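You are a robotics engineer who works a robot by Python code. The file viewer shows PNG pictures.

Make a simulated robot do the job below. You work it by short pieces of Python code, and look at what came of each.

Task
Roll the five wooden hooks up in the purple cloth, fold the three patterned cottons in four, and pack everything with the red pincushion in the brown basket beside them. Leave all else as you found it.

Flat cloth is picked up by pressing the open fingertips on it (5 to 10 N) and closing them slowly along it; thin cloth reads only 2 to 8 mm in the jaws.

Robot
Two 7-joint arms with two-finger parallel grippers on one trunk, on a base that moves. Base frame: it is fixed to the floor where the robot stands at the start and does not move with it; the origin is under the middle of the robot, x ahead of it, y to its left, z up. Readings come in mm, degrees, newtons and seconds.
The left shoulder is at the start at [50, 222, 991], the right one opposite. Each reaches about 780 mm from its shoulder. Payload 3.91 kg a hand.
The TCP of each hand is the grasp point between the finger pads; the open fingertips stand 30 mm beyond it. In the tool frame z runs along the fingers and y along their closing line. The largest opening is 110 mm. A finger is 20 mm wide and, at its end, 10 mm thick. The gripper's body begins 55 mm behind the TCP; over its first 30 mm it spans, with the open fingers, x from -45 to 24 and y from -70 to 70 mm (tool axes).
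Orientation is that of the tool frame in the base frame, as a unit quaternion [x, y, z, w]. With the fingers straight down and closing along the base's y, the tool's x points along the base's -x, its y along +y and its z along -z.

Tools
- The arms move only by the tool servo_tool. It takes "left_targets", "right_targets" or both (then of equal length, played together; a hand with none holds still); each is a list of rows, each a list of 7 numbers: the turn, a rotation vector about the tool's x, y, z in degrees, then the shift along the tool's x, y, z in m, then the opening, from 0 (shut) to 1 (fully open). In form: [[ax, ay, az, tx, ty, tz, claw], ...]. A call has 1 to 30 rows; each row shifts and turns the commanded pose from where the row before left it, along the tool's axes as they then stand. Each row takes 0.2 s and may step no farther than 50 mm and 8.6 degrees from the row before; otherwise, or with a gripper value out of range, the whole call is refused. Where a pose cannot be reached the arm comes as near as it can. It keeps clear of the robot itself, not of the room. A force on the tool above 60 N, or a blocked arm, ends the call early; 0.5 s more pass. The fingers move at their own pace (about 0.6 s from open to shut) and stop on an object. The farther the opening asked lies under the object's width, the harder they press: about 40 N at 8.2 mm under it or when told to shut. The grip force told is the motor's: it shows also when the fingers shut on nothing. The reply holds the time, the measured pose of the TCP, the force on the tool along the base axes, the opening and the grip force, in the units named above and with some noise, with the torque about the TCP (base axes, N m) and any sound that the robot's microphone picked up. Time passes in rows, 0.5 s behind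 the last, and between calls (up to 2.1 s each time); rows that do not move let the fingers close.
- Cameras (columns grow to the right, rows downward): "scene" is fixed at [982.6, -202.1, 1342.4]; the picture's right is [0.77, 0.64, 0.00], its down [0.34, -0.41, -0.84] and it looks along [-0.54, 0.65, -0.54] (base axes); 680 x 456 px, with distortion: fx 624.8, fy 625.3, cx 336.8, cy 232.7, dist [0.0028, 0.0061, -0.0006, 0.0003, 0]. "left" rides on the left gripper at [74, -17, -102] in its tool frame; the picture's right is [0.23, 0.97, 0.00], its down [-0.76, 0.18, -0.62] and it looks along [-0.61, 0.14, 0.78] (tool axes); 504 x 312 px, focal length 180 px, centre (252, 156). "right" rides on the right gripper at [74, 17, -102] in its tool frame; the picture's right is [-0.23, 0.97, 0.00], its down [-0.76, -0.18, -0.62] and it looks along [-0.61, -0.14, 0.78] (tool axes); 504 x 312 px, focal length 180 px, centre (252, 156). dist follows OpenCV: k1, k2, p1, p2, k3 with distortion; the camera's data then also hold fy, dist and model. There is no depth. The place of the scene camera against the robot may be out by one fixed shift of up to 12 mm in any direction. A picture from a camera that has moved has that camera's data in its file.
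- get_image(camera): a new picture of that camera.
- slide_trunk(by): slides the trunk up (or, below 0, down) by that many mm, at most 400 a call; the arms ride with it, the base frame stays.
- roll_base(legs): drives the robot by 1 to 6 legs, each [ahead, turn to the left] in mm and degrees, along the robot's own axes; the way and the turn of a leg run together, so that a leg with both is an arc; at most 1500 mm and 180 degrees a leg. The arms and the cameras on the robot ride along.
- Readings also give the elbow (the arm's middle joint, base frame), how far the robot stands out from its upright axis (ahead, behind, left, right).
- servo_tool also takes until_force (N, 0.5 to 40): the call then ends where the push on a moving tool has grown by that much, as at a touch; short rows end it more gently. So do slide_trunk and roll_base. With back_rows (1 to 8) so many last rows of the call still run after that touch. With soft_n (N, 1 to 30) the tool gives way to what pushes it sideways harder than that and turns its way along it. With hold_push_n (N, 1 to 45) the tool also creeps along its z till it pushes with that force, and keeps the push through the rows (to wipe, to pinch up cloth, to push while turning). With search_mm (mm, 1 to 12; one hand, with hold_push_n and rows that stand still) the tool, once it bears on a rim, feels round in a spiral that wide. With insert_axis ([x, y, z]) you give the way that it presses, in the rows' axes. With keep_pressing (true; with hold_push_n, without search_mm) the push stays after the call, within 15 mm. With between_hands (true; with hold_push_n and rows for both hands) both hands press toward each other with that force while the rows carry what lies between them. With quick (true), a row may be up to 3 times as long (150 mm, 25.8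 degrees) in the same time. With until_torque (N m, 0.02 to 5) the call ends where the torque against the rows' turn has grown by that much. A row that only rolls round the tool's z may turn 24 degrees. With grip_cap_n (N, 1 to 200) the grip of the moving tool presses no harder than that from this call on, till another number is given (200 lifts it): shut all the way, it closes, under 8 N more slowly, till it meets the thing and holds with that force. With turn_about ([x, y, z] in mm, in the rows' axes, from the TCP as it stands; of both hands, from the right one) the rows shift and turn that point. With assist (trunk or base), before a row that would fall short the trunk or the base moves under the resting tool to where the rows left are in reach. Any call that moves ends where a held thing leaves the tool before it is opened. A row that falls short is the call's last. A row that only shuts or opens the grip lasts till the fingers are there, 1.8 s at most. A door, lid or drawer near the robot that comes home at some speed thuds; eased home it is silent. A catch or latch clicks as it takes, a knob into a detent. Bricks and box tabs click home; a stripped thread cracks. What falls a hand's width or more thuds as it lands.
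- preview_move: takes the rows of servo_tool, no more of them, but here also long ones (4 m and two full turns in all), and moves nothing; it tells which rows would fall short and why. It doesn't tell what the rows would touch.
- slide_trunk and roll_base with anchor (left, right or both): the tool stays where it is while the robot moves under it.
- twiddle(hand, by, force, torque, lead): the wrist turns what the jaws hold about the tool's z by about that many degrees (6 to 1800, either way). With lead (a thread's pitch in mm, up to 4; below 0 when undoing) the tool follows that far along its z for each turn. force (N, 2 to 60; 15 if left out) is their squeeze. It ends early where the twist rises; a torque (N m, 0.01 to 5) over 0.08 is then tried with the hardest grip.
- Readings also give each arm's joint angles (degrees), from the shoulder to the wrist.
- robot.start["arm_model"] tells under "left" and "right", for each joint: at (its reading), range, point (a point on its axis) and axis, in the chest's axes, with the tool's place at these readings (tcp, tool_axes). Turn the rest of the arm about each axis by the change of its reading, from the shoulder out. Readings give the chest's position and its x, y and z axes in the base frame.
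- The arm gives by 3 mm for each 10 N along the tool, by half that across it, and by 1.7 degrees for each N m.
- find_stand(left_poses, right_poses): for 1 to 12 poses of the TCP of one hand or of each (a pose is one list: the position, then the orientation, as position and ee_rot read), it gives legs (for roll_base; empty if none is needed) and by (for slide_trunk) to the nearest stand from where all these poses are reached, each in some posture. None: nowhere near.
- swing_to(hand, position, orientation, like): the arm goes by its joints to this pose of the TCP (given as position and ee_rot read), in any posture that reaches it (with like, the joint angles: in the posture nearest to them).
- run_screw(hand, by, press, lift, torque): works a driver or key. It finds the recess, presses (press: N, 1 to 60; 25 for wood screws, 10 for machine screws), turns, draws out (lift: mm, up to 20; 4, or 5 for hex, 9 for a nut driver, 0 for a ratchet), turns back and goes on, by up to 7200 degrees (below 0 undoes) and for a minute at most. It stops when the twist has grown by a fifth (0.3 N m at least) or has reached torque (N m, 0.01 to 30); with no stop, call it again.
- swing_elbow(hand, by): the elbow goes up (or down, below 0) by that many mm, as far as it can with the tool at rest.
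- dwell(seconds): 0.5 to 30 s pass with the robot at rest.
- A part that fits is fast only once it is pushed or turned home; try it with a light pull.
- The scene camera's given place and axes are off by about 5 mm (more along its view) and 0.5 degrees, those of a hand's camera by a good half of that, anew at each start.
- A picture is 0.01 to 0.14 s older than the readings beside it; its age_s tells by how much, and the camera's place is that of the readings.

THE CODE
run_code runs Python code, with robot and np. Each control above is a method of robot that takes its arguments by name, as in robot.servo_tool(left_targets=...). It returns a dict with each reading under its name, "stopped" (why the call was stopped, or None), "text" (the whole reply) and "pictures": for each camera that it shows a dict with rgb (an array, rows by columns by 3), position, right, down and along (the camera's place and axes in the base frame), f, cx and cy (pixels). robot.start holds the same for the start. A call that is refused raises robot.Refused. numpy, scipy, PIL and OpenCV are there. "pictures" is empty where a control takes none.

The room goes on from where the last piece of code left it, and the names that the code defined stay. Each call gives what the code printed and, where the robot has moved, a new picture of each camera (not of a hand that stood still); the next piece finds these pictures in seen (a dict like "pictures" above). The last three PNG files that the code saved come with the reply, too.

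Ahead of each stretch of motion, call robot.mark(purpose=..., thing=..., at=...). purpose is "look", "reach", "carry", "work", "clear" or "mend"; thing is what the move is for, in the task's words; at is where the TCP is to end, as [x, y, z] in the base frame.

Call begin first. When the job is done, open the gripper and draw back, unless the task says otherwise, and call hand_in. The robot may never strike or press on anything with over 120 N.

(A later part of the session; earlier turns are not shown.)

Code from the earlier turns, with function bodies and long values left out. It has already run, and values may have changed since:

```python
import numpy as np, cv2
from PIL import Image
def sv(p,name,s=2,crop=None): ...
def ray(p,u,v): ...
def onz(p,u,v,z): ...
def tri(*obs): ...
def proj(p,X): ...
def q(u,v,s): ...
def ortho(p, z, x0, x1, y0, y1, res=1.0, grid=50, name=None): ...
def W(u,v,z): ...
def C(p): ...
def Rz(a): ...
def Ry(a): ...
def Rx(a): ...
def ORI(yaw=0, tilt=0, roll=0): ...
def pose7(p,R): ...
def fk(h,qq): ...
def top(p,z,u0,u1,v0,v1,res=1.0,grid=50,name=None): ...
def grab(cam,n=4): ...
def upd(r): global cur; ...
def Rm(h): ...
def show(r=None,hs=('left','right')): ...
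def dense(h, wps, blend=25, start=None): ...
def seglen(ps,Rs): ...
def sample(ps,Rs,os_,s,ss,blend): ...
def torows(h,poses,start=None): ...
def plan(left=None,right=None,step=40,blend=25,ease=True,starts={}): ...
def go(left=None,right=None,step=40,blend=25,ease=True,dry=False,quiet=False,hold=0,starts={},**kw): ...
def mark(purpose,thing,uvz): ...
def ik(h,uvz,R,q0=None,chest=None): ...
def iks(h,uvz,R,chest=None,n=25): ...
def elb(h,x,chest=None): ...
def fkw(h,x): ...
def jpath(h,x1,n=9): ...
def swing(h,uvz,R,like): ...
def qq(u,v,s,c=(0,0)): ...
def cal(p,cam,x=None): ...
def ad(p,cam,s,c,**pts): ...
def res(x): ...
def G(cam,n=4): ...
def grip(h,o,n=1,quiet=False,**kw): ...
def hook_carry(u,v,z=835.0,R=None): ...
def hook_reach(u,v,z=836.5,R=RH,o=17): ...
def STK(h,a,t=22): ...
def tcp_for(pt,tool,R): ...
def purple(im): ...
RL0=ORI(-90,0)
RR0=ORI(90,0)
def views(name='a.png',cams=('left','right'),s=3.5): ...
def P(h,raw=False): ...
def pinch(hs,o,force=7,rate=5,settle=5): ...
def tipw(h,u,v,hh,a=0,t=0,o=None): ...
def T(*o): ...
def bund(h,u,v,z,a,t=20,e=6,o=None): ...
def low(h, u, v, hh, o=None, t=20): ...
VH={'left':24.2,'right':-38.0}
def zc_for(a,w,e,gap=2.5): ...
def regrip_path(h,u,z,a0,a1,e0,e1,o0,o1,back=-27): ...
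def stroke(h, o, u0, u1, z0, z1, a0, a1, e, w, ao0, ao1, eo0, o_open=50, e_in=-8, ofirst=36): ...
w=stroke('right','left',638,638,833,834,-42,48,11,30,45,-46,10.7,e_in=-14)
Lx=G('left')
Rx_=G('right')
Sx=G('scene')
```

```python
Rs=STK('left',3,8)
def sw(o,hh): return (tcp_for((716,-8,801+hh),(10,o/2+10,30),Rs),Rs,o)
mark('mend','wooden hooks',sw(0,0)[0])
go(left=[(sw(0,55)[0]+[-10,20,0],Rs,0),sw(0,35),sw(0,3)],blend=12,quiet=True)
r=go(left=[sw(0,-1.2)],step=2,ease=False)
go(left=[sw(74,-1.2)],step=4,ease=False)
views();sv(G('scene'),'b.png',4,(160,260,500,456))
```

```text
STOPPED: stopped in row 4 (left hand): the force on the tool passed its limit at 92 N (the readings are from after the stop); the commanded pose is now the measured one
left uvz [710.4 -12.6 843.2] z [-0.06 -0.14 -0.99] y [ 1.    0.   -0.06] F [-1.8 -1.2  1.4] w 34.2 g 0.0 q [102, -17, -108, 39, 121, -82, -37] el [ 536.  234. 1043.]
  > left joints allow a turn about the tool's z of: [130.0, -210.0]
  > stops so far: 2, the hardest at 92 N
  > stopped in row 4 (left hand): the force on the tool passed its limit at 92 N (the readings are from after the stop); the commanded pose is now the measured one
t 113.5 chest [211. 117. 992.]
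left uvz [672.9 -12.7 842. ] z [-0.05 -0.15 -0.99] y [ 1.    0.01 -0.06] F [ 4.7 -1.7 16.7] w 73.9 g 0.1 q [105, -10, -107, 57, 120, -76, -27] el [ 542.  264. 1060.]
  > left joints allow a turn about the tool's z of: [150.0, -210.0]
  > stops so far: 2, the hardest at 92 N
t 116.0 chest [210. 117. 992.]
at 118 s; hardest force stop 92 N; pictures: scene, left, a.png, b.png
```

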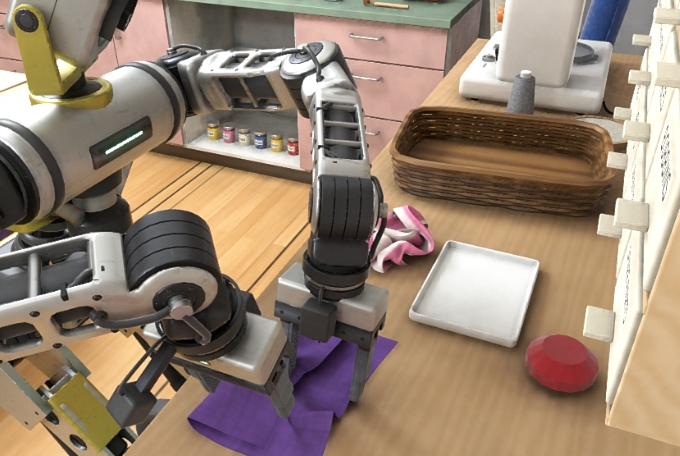

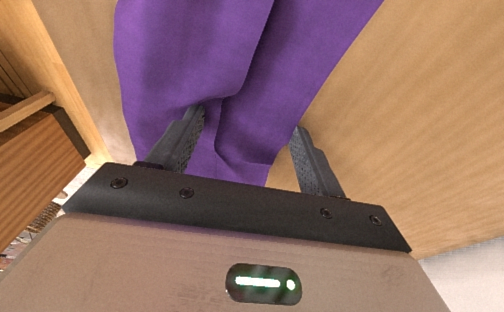

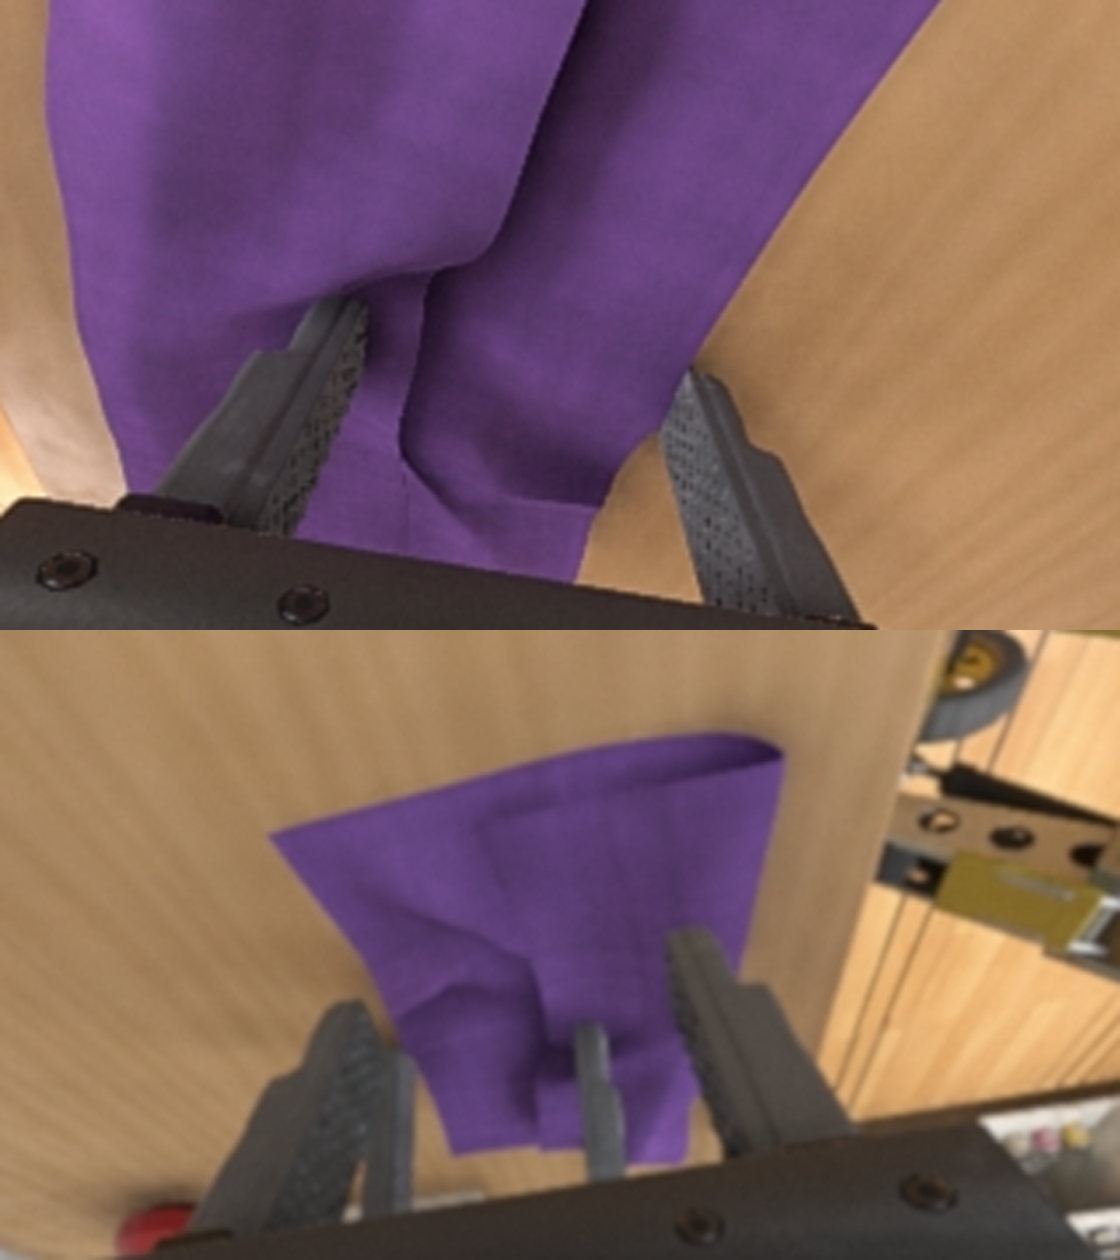

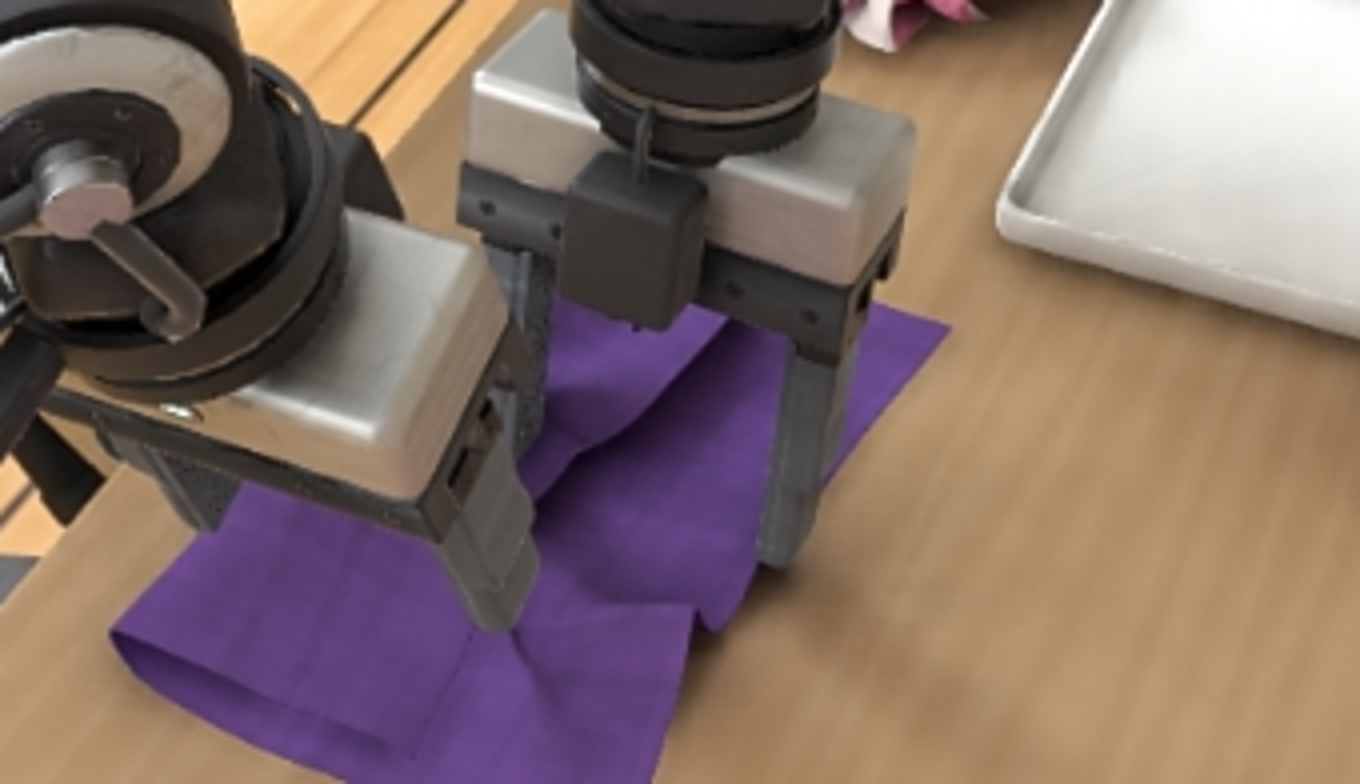

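```python
mark('mend','purple cloth',tipw('left',630,85,75,0,20)[0])
p=C(P('left',True))
go(left=[(p+[0,0,35],Rm('left')),tipw('left',630,85,75,0,20,70)],step=30,blend=12,grip_cap_n=200)
def look3(u0=500,u1=780,v0=-170,v1=150,z=812):
    global Lx,Rx_,Sx
    Lx=G('left');Rx_=G('right');Sx=G('scene')
    Image.fromarray(np.vstack([cv2.resize(x['rgb'][0:200,100:420],None,fx=3.5,fy=3.5,interpolation=cv2.INTER_CUBIC) for x in (Lx,Rx_)])).save('a.png')
    sv(Sx,'b.png',4,(140,260,500,456))
    Image.fromarray(np.hstack([top(x,z,u0,u1,v0,v1,0.6,20) for x in (Lx,Rx_,Sx)])).save('c.png')
look3()
```

```text
left uvz [628.   95.4 900.2] z [ 0.01 -0.34 -0.94] y [ 1.   -0.01  0.01] F [-1.1 -2.5  0.6] w 71.4 g 0.0 q [114, 21, -104, 98, 118, -64, -20] el [ 522.  428. 1106.]
  > left joints allow a turn about the tool's z of: [160.0, -220.0]
  > stops so far: 2, the hardest at 92 N
t 119.6 chest [211. 117. 992.]
at 120 s; pictures: scene, left, a.png, b.png, c.png
```

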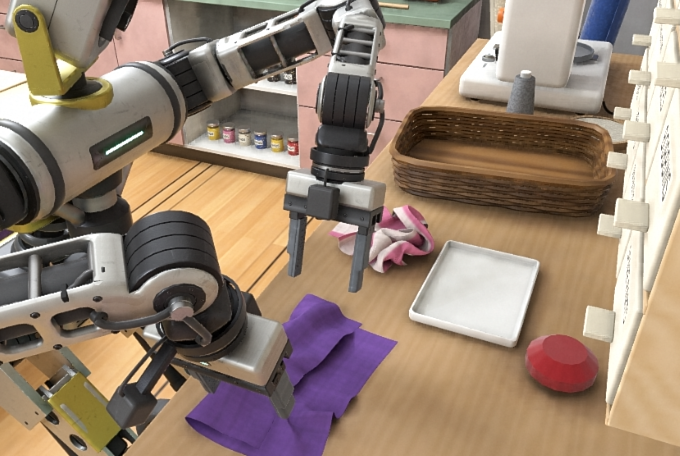

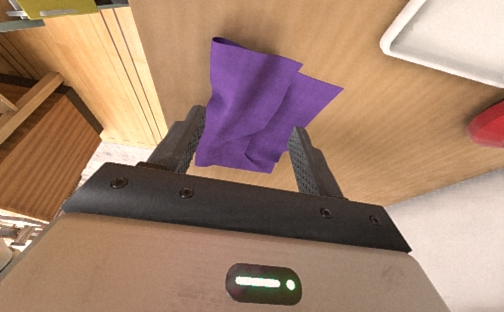

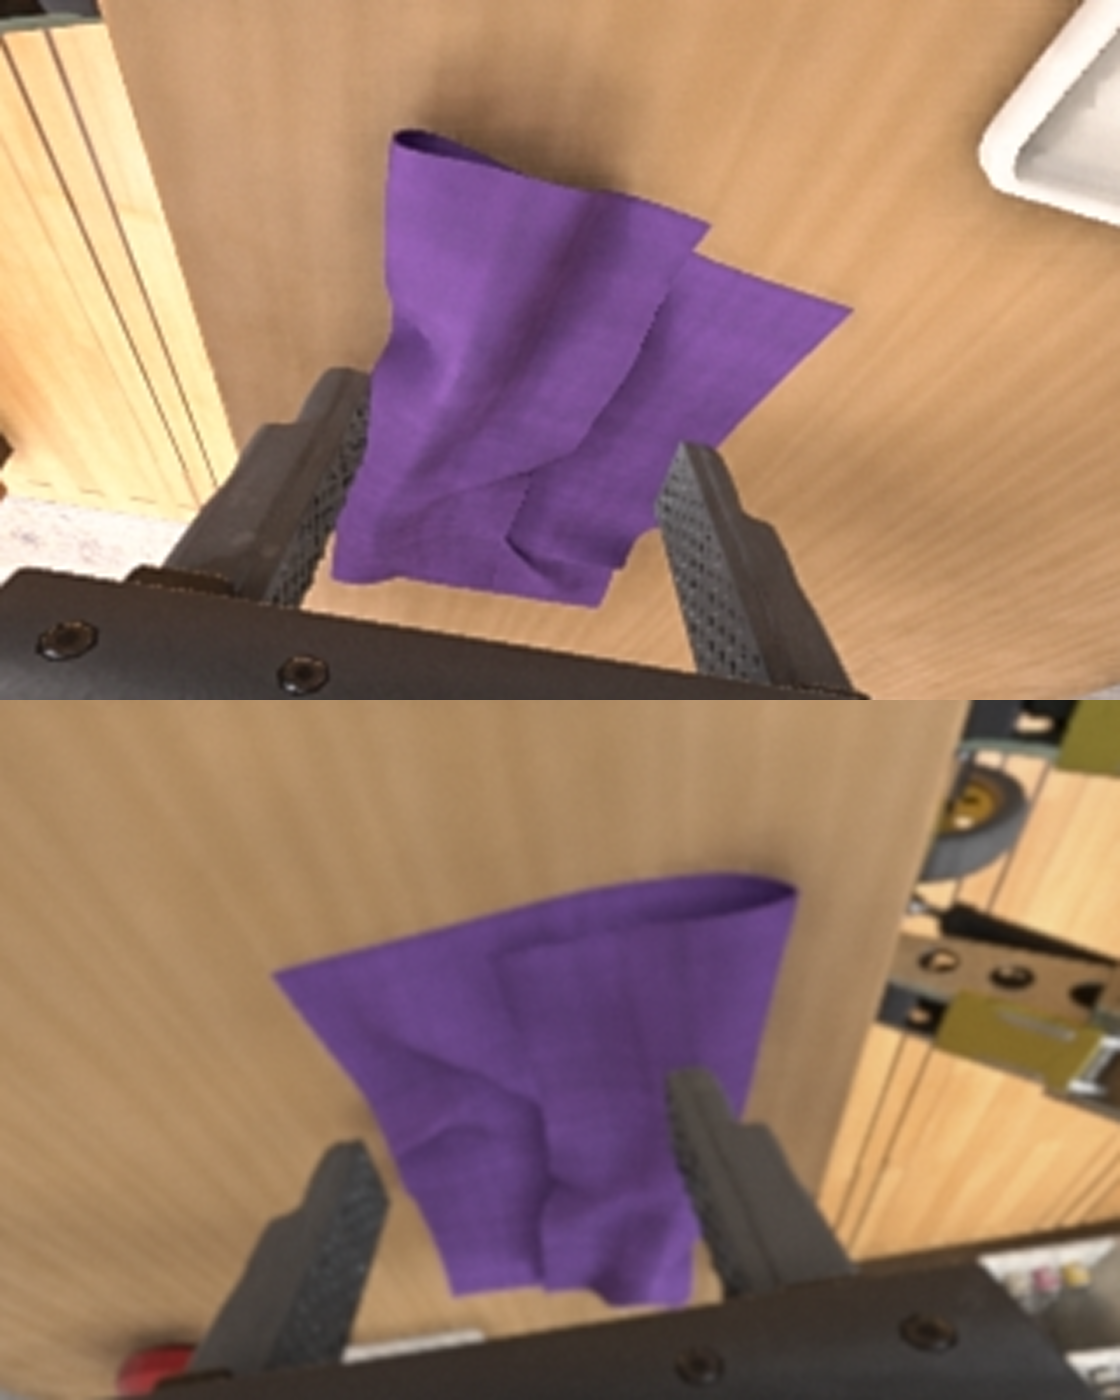

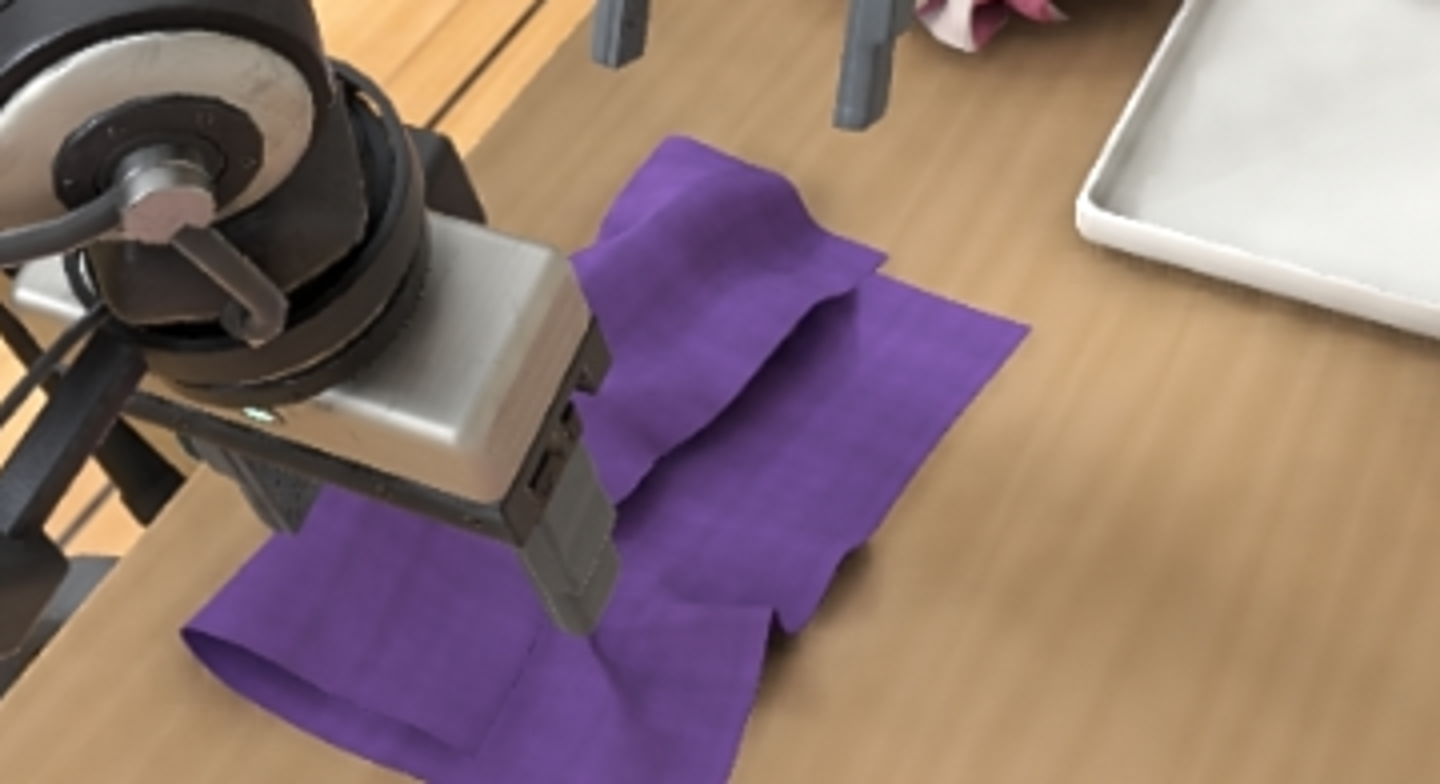

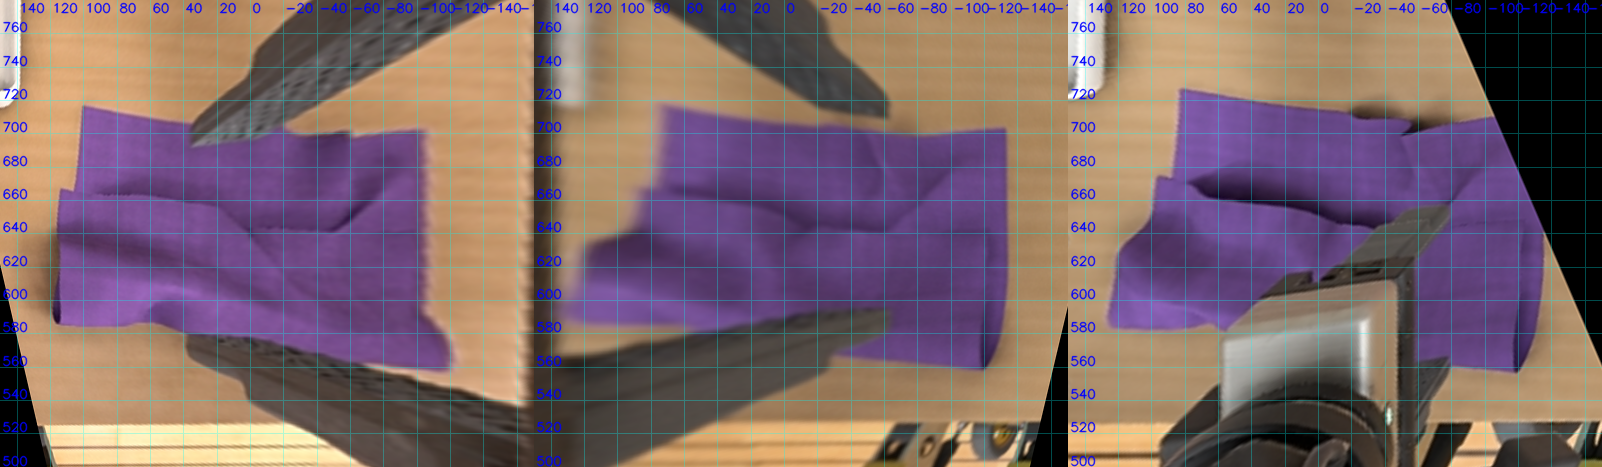

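```python
a=top(Lx,802,620,760,20,140,0.2,10);b=top(Rx_,802,620,760,-160,-40,0.2,10)
b=np.clip((b.astype(float)-60)*2+40,0,255).astype(np.uint8)
Image.fromarray(np.hstack([a,b])).save('a.png')
```

```text
at 120 s; pictures: a.png
```

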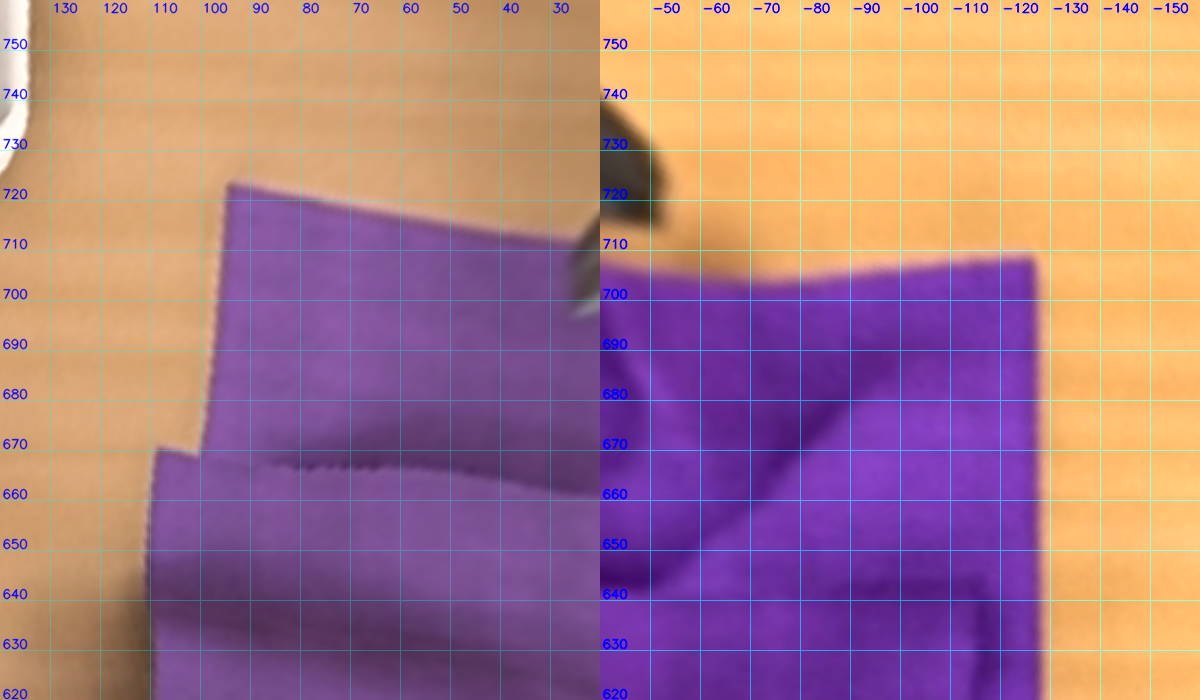

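```python
mark('reach','purple cloth',(699,78,831))
r=go(left=[((690,82,875),RL0,38),((699,78,852),),((699,78,836),)],right=[((678,-112,875),RR0,38),((685,-108,852),),((685,-108,836),)],step=28,blend=12,grip_cap_n=200)
assert not r['stopped'] and abs(r['left_grip_width']-38)<3.5 and abs(r['right_grip_width']-38)<3.5
pinch(('left','right'),38,rate=8)
views();sv(G('scene'),'b.png',4,(140,260,500,456))
```

```text
left uvz [699.6  78.6 835.5] z [-0.01  0.   -1.  ] y [ 1.   -0.   -0.01] F [-0.8 -2.   1. ] w 38.1 g 0.1 q [108, -1, -113, 66, 117, -78, -30] el [ 546.  316. 1078.]
right uvz [ 684.9 -108.3  835.5] z [ 0.  0. -1.] y [-1. -0.  0.] F [-2.5 -1.   0.4] w 38.1 g 0.1 q [107, 45, -107, 95, 101, -84, -43] el [ 475. -304. 1052.]
  > left joints allow a turn about the tool's z of: [140.0, -220.0]
  > right joints allow a turn about the tool's z of: [220.0, -130.0]
  > stops so far: 2, the hardest at 92 N
t 121.5 chest [211. 117. 992.]
pressed [(array([699.5,  78.7, 831.9]), array([-0.6, -1.8,  7.5])), (array([ 685.1, -108.2,  831.1]), array([-1. , -0.6,  7.2]))]
left uvz [699.4  78.7 831.9] z [-0. -0. -1.] y [ 1.  0. -0.] F [-0.3 -1.6  6.8] w 2.0 g 37.8 q [108, 0, -113, 67, 116, -77, -29] el [ 547.  317. 1076.]
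right uvz [ 684.6 -107.8  831.2] z [ 0.01 -0.   -1.  ] y [-1.   -0.   -0.01] F [-1.5 -1.4  6.5] w 1.7 g 34.7 q [106, 45, -107, 95, 101, -83, -43] el [ 476. -304. 1049.]
  > left joints allow a turn about the tool's z of: [140.0, -220.0]
  > right joints allow a turn about the tool's z of: [220.0, -130.0]
  > stops so far: 2, the hardest at 92 N
t 125.1 chest [210. 117. 992.]
at 125 s; pictures: scene, right, left, a.png, b.png
```

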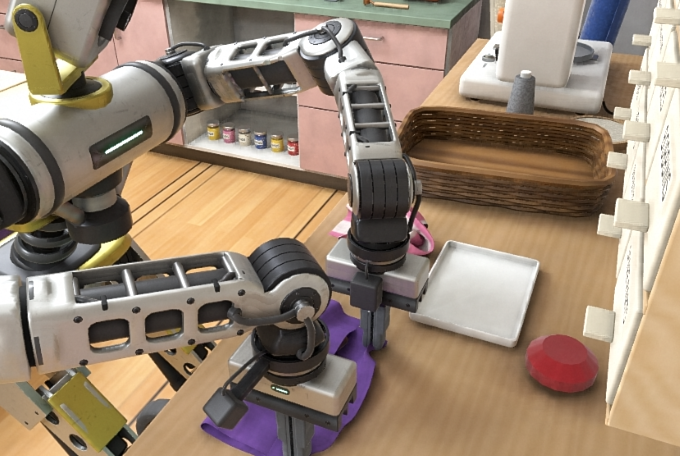

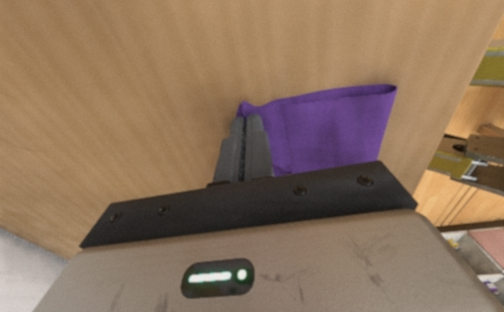

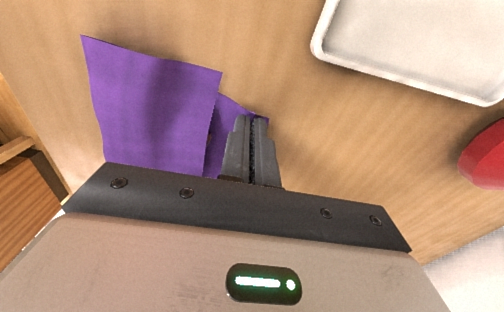

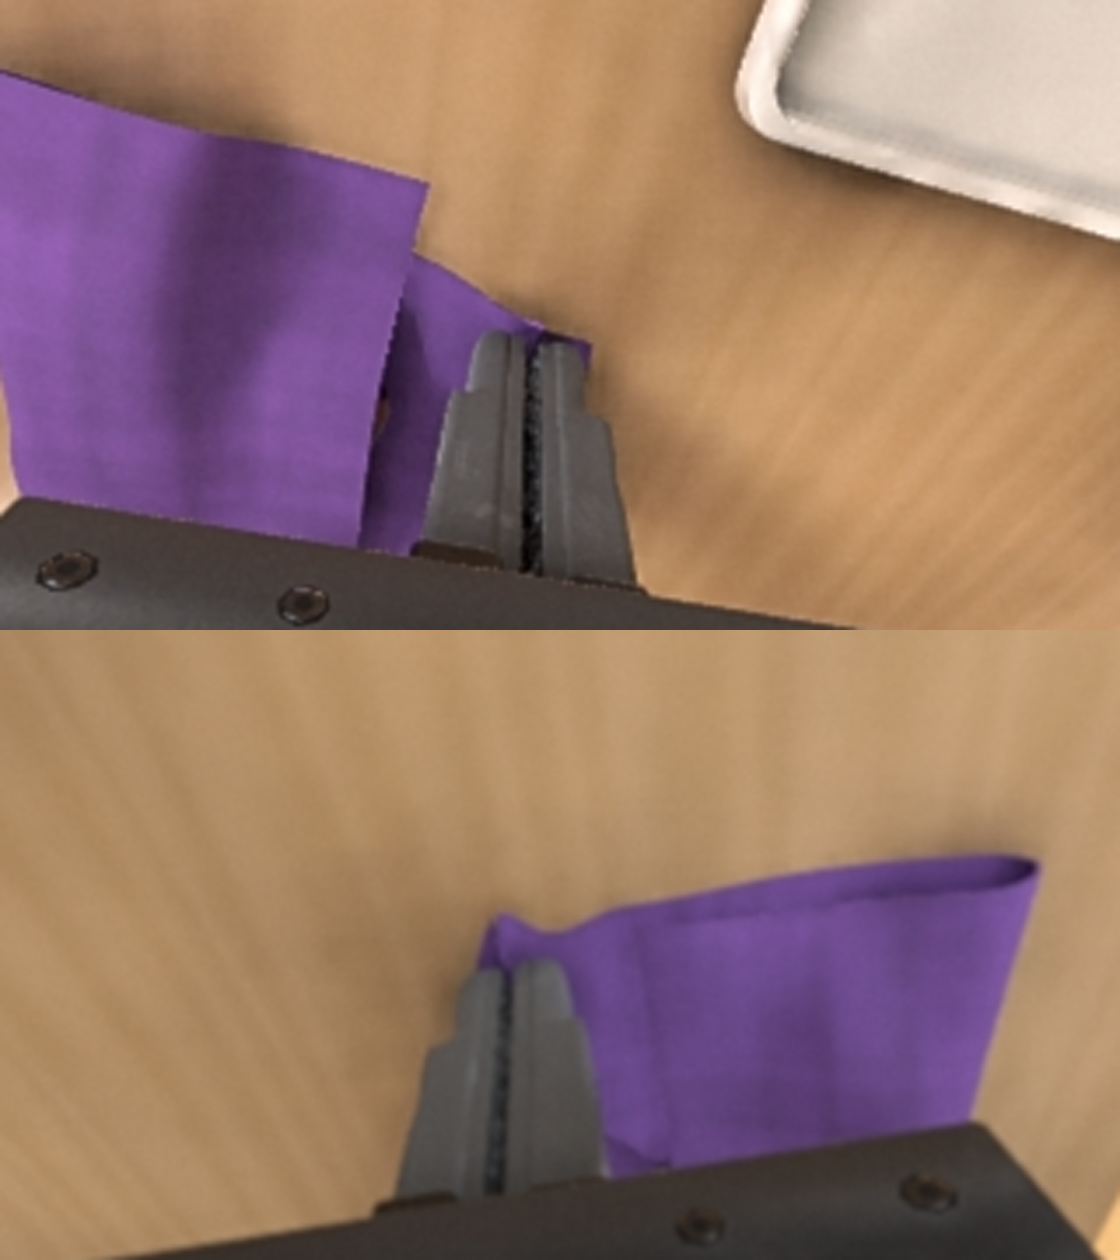

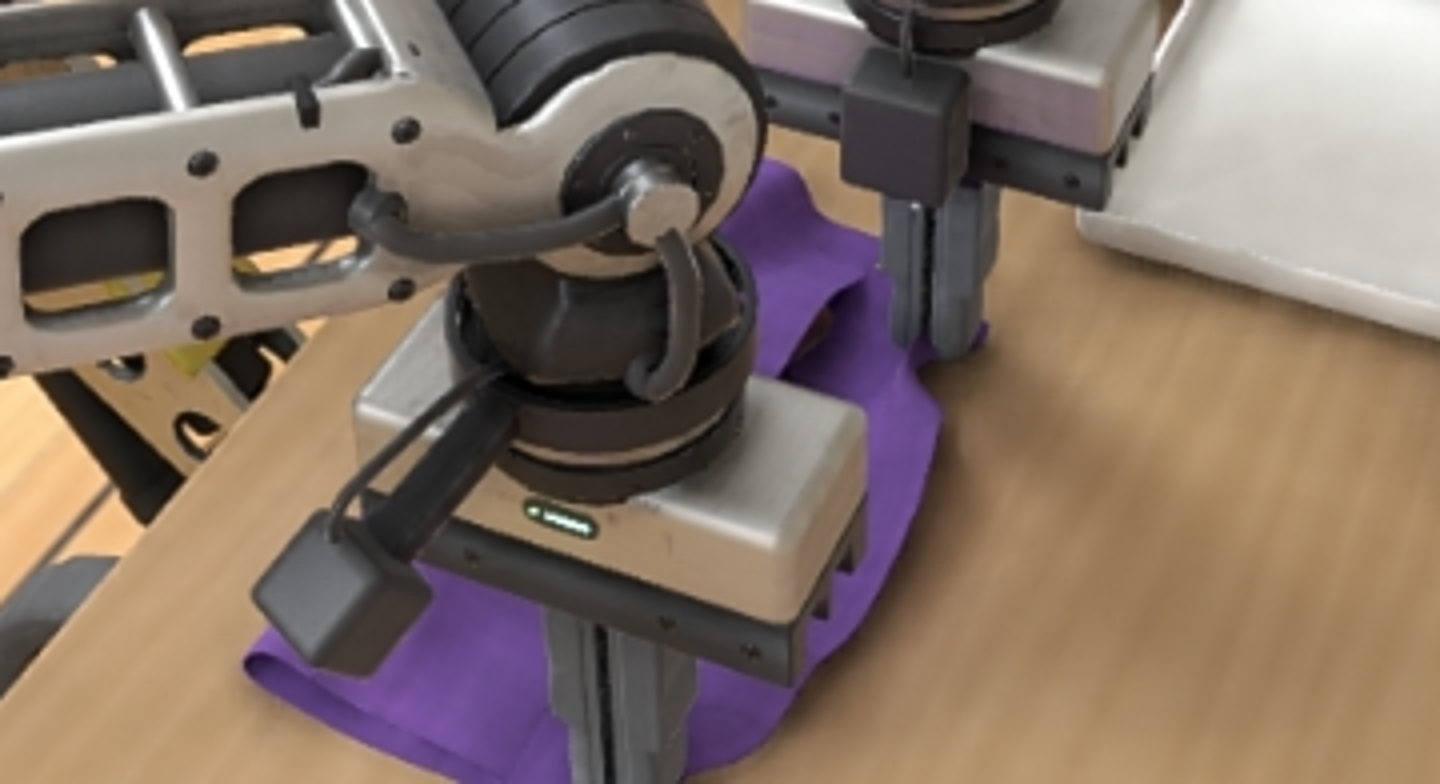

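```python
mark('work','purple cloth',tipw('left',765,95,14,-8,0)[0])
r=go(left=[tipw('left',703,84,8,0),tipw('left',725,94,12,-3),tipw('left',765,95,14,-8)],right=[tipw('right',692,-110,8,0),tipw('right',722,-113,12,-3),tipw('right',765,-113.5,14,-8)],step=12,blend=8)
look3(540,800)
```

```text
left uvz [759.8  90.4 843.5] z [ 0.14 -0.01 -0.99] y [ 0.99 -0.    0.14] F [-0.7 -9.9  0.3] w 2.0 g 37.5 q [106, -2, -112, 57, 110, -76, -36] el [ 548.  311. 1068.]
right uvz [ 761.  -109.4  843.7] z [ 0.13  0.02 -0.99] y [-0.99 -0.   -0.13] F [-2.2  7.9 -0.7] w 1.7 g 35.3 q [104, 38, -104, 79, 97, -80, -51] el [ 499. -276. 1045.]
  > left joints allow a turn about the tool's z of: [130.0, -220.0]
  > right joints allow a turn about the tool's z of: [220.0, -120.0]
  > stops so far: 2, the hardest at 92 N
t 127.2 chest [211. 117. 992.]
at 127 s; pictures: scene, right, left, a.png, b.png, c.png
```

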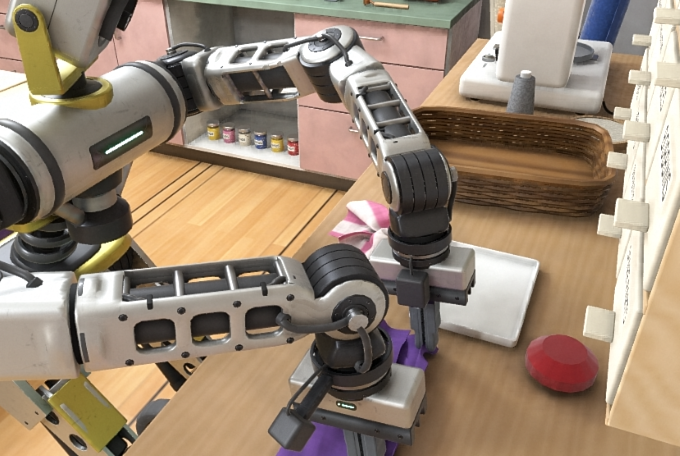

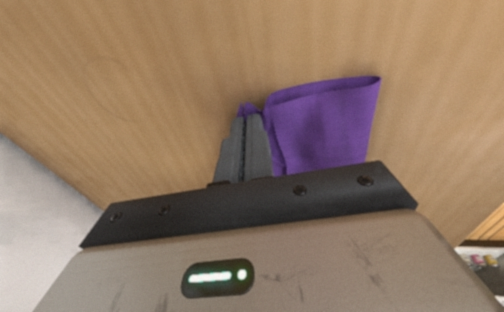

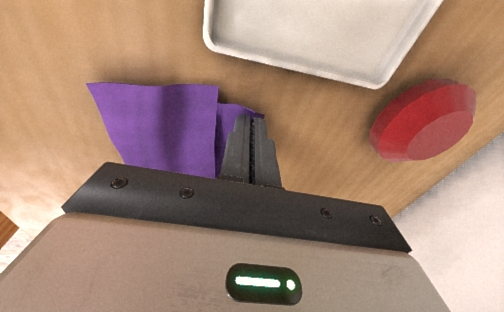

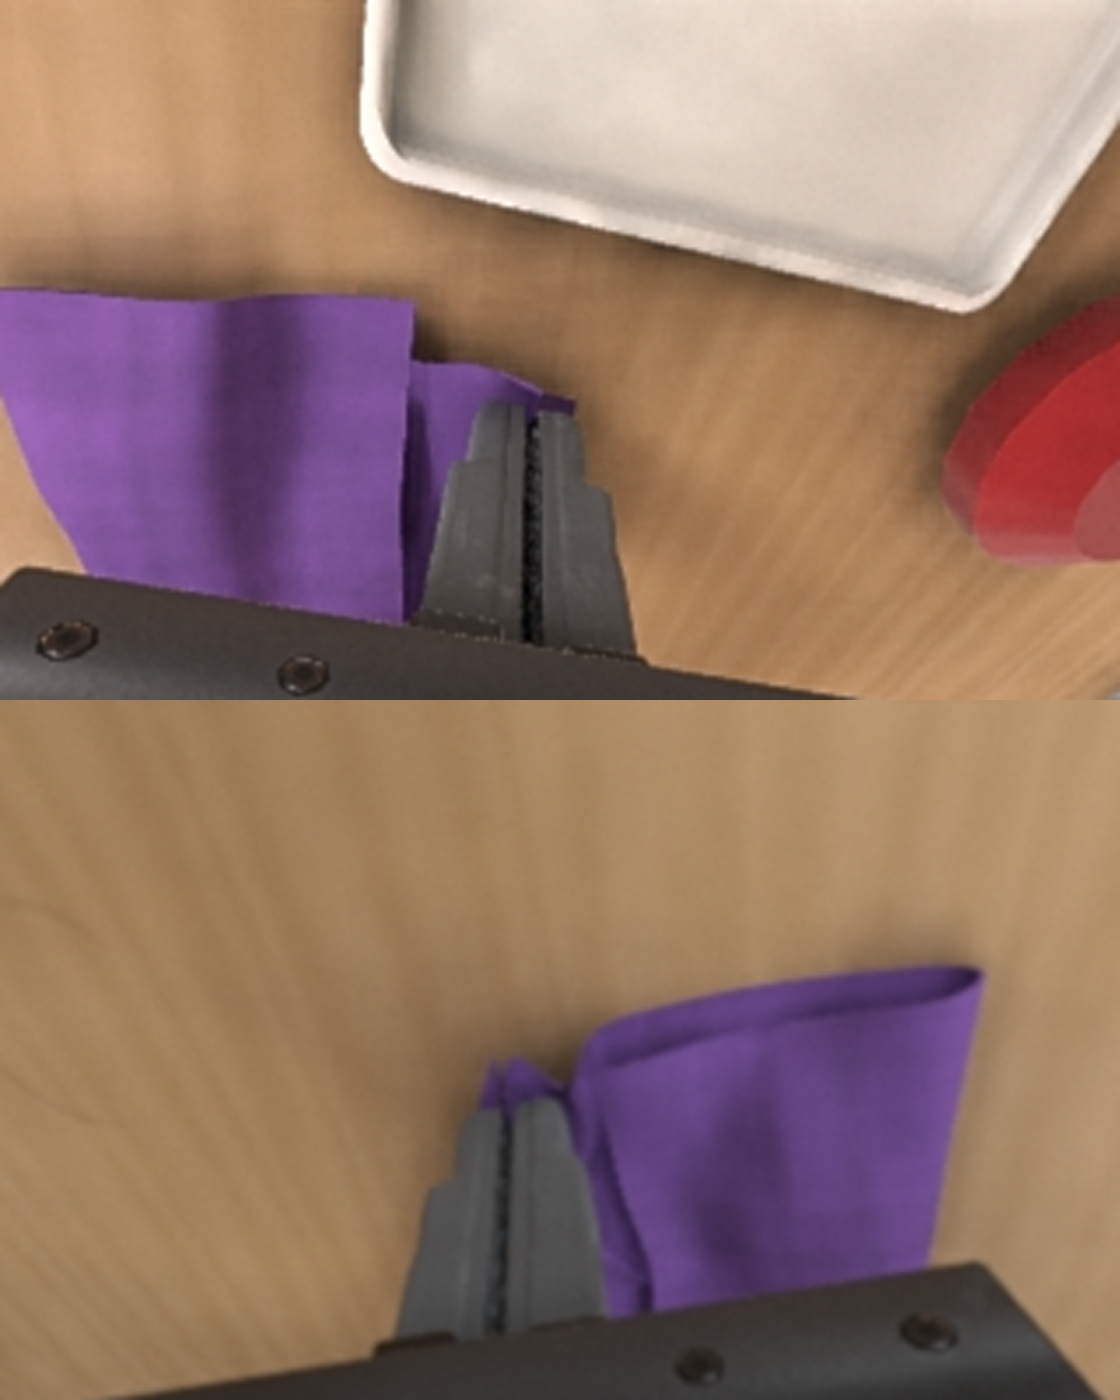

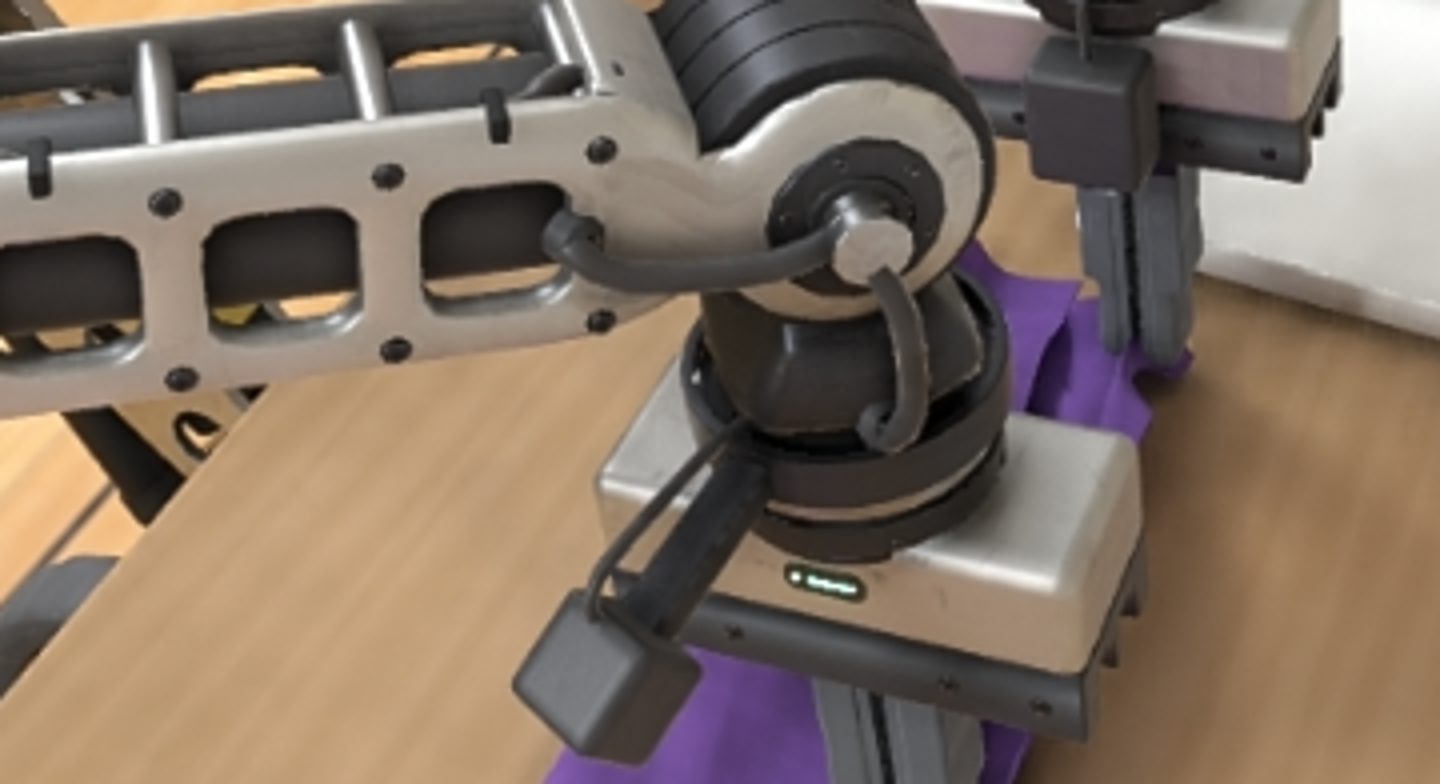

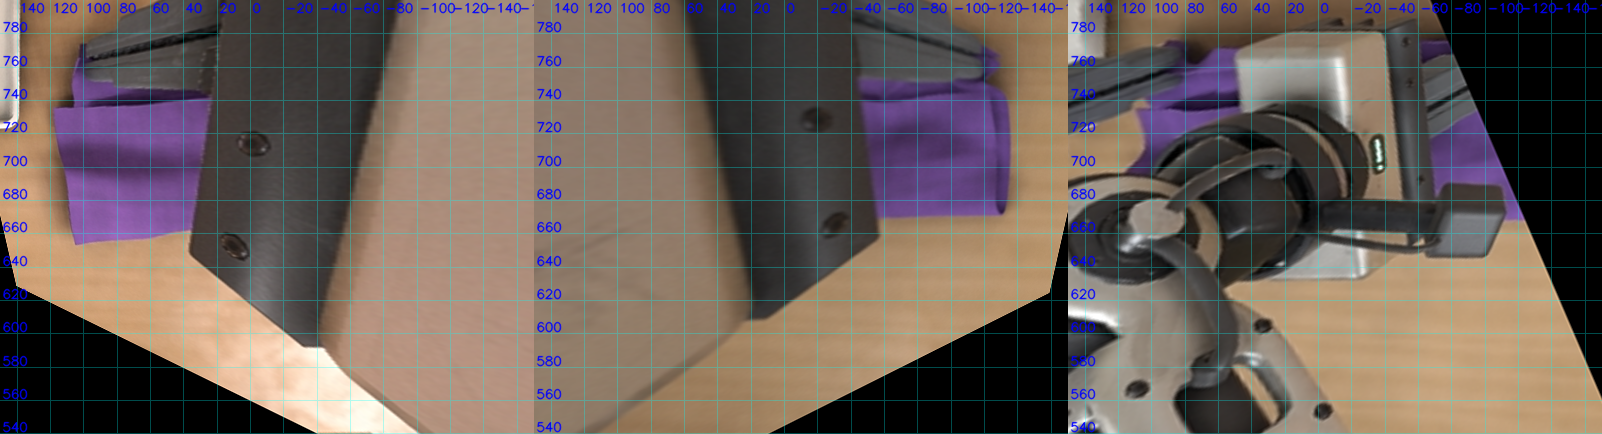

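```python
def Pc(h,cmd): return cmd
CM={'left':(tipw('left',765,95,14,-8)[0],STK('left',-8,0),0),'right':(tipw('right',765,-113.5,14,-8)[0],STK('right',-8,0),0)}
def go2(pts,vl,vr,step=12,blend=10,**kw):
    global CM
    wl=[tipw('left',u,vl,hh,a) for u,hh,a in pts];wr=[tipw('right',u,vr,hh,a) for u,hh,a in pts]
    r=go(left=wl,right=wr,step=step,blend=blend,starts=CM,**kw)
    CM={'left':(wl[-1][0],wl[-1][1],0),'right':(wr[-1][0],wr[-1][1],0)};return r
mark('work','purple cloth',tipw('left',696,92,85,-5,0)[0])
r=go2([(747,37,-6),(722,63,-5),(696,86,-5)],92.5,-111.5,step=10)
look3(540,800)
```

```text
left uvz [693.8  89.3 915.9] z [ 0.09 -0.01 -1.  ] y [ 1.   -0.    0.09] F [ 0.5 -7.5 -1.2] w 2.0 g 37.4 q [118, 4, -109, 72, 118, -81, -27] el [ 528.  337. 1125.]
right uvz [ 694.3 -109.3  915.5] z [ 0.08  0.01 -1.  ] y [-1.   -0.   -0.08] F [-1.8  6.5 -0.2] w 1.7 g 35.2 q [114, 46, -102, 93, 104, -91, -44] el [ 465. -304. 1077.]
  > left joints allow a turn about the tool's z of: [150.0, -220.0]
  > right joints allow a turn about the tool's z of: [220.0, -130.0]
  > stops so far: 2, the hardest at 92 N
t 129.6 chest [211. 117. 992.]
at 130 s; pictures: scene, right, left, a.png, b.png, c.png
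```

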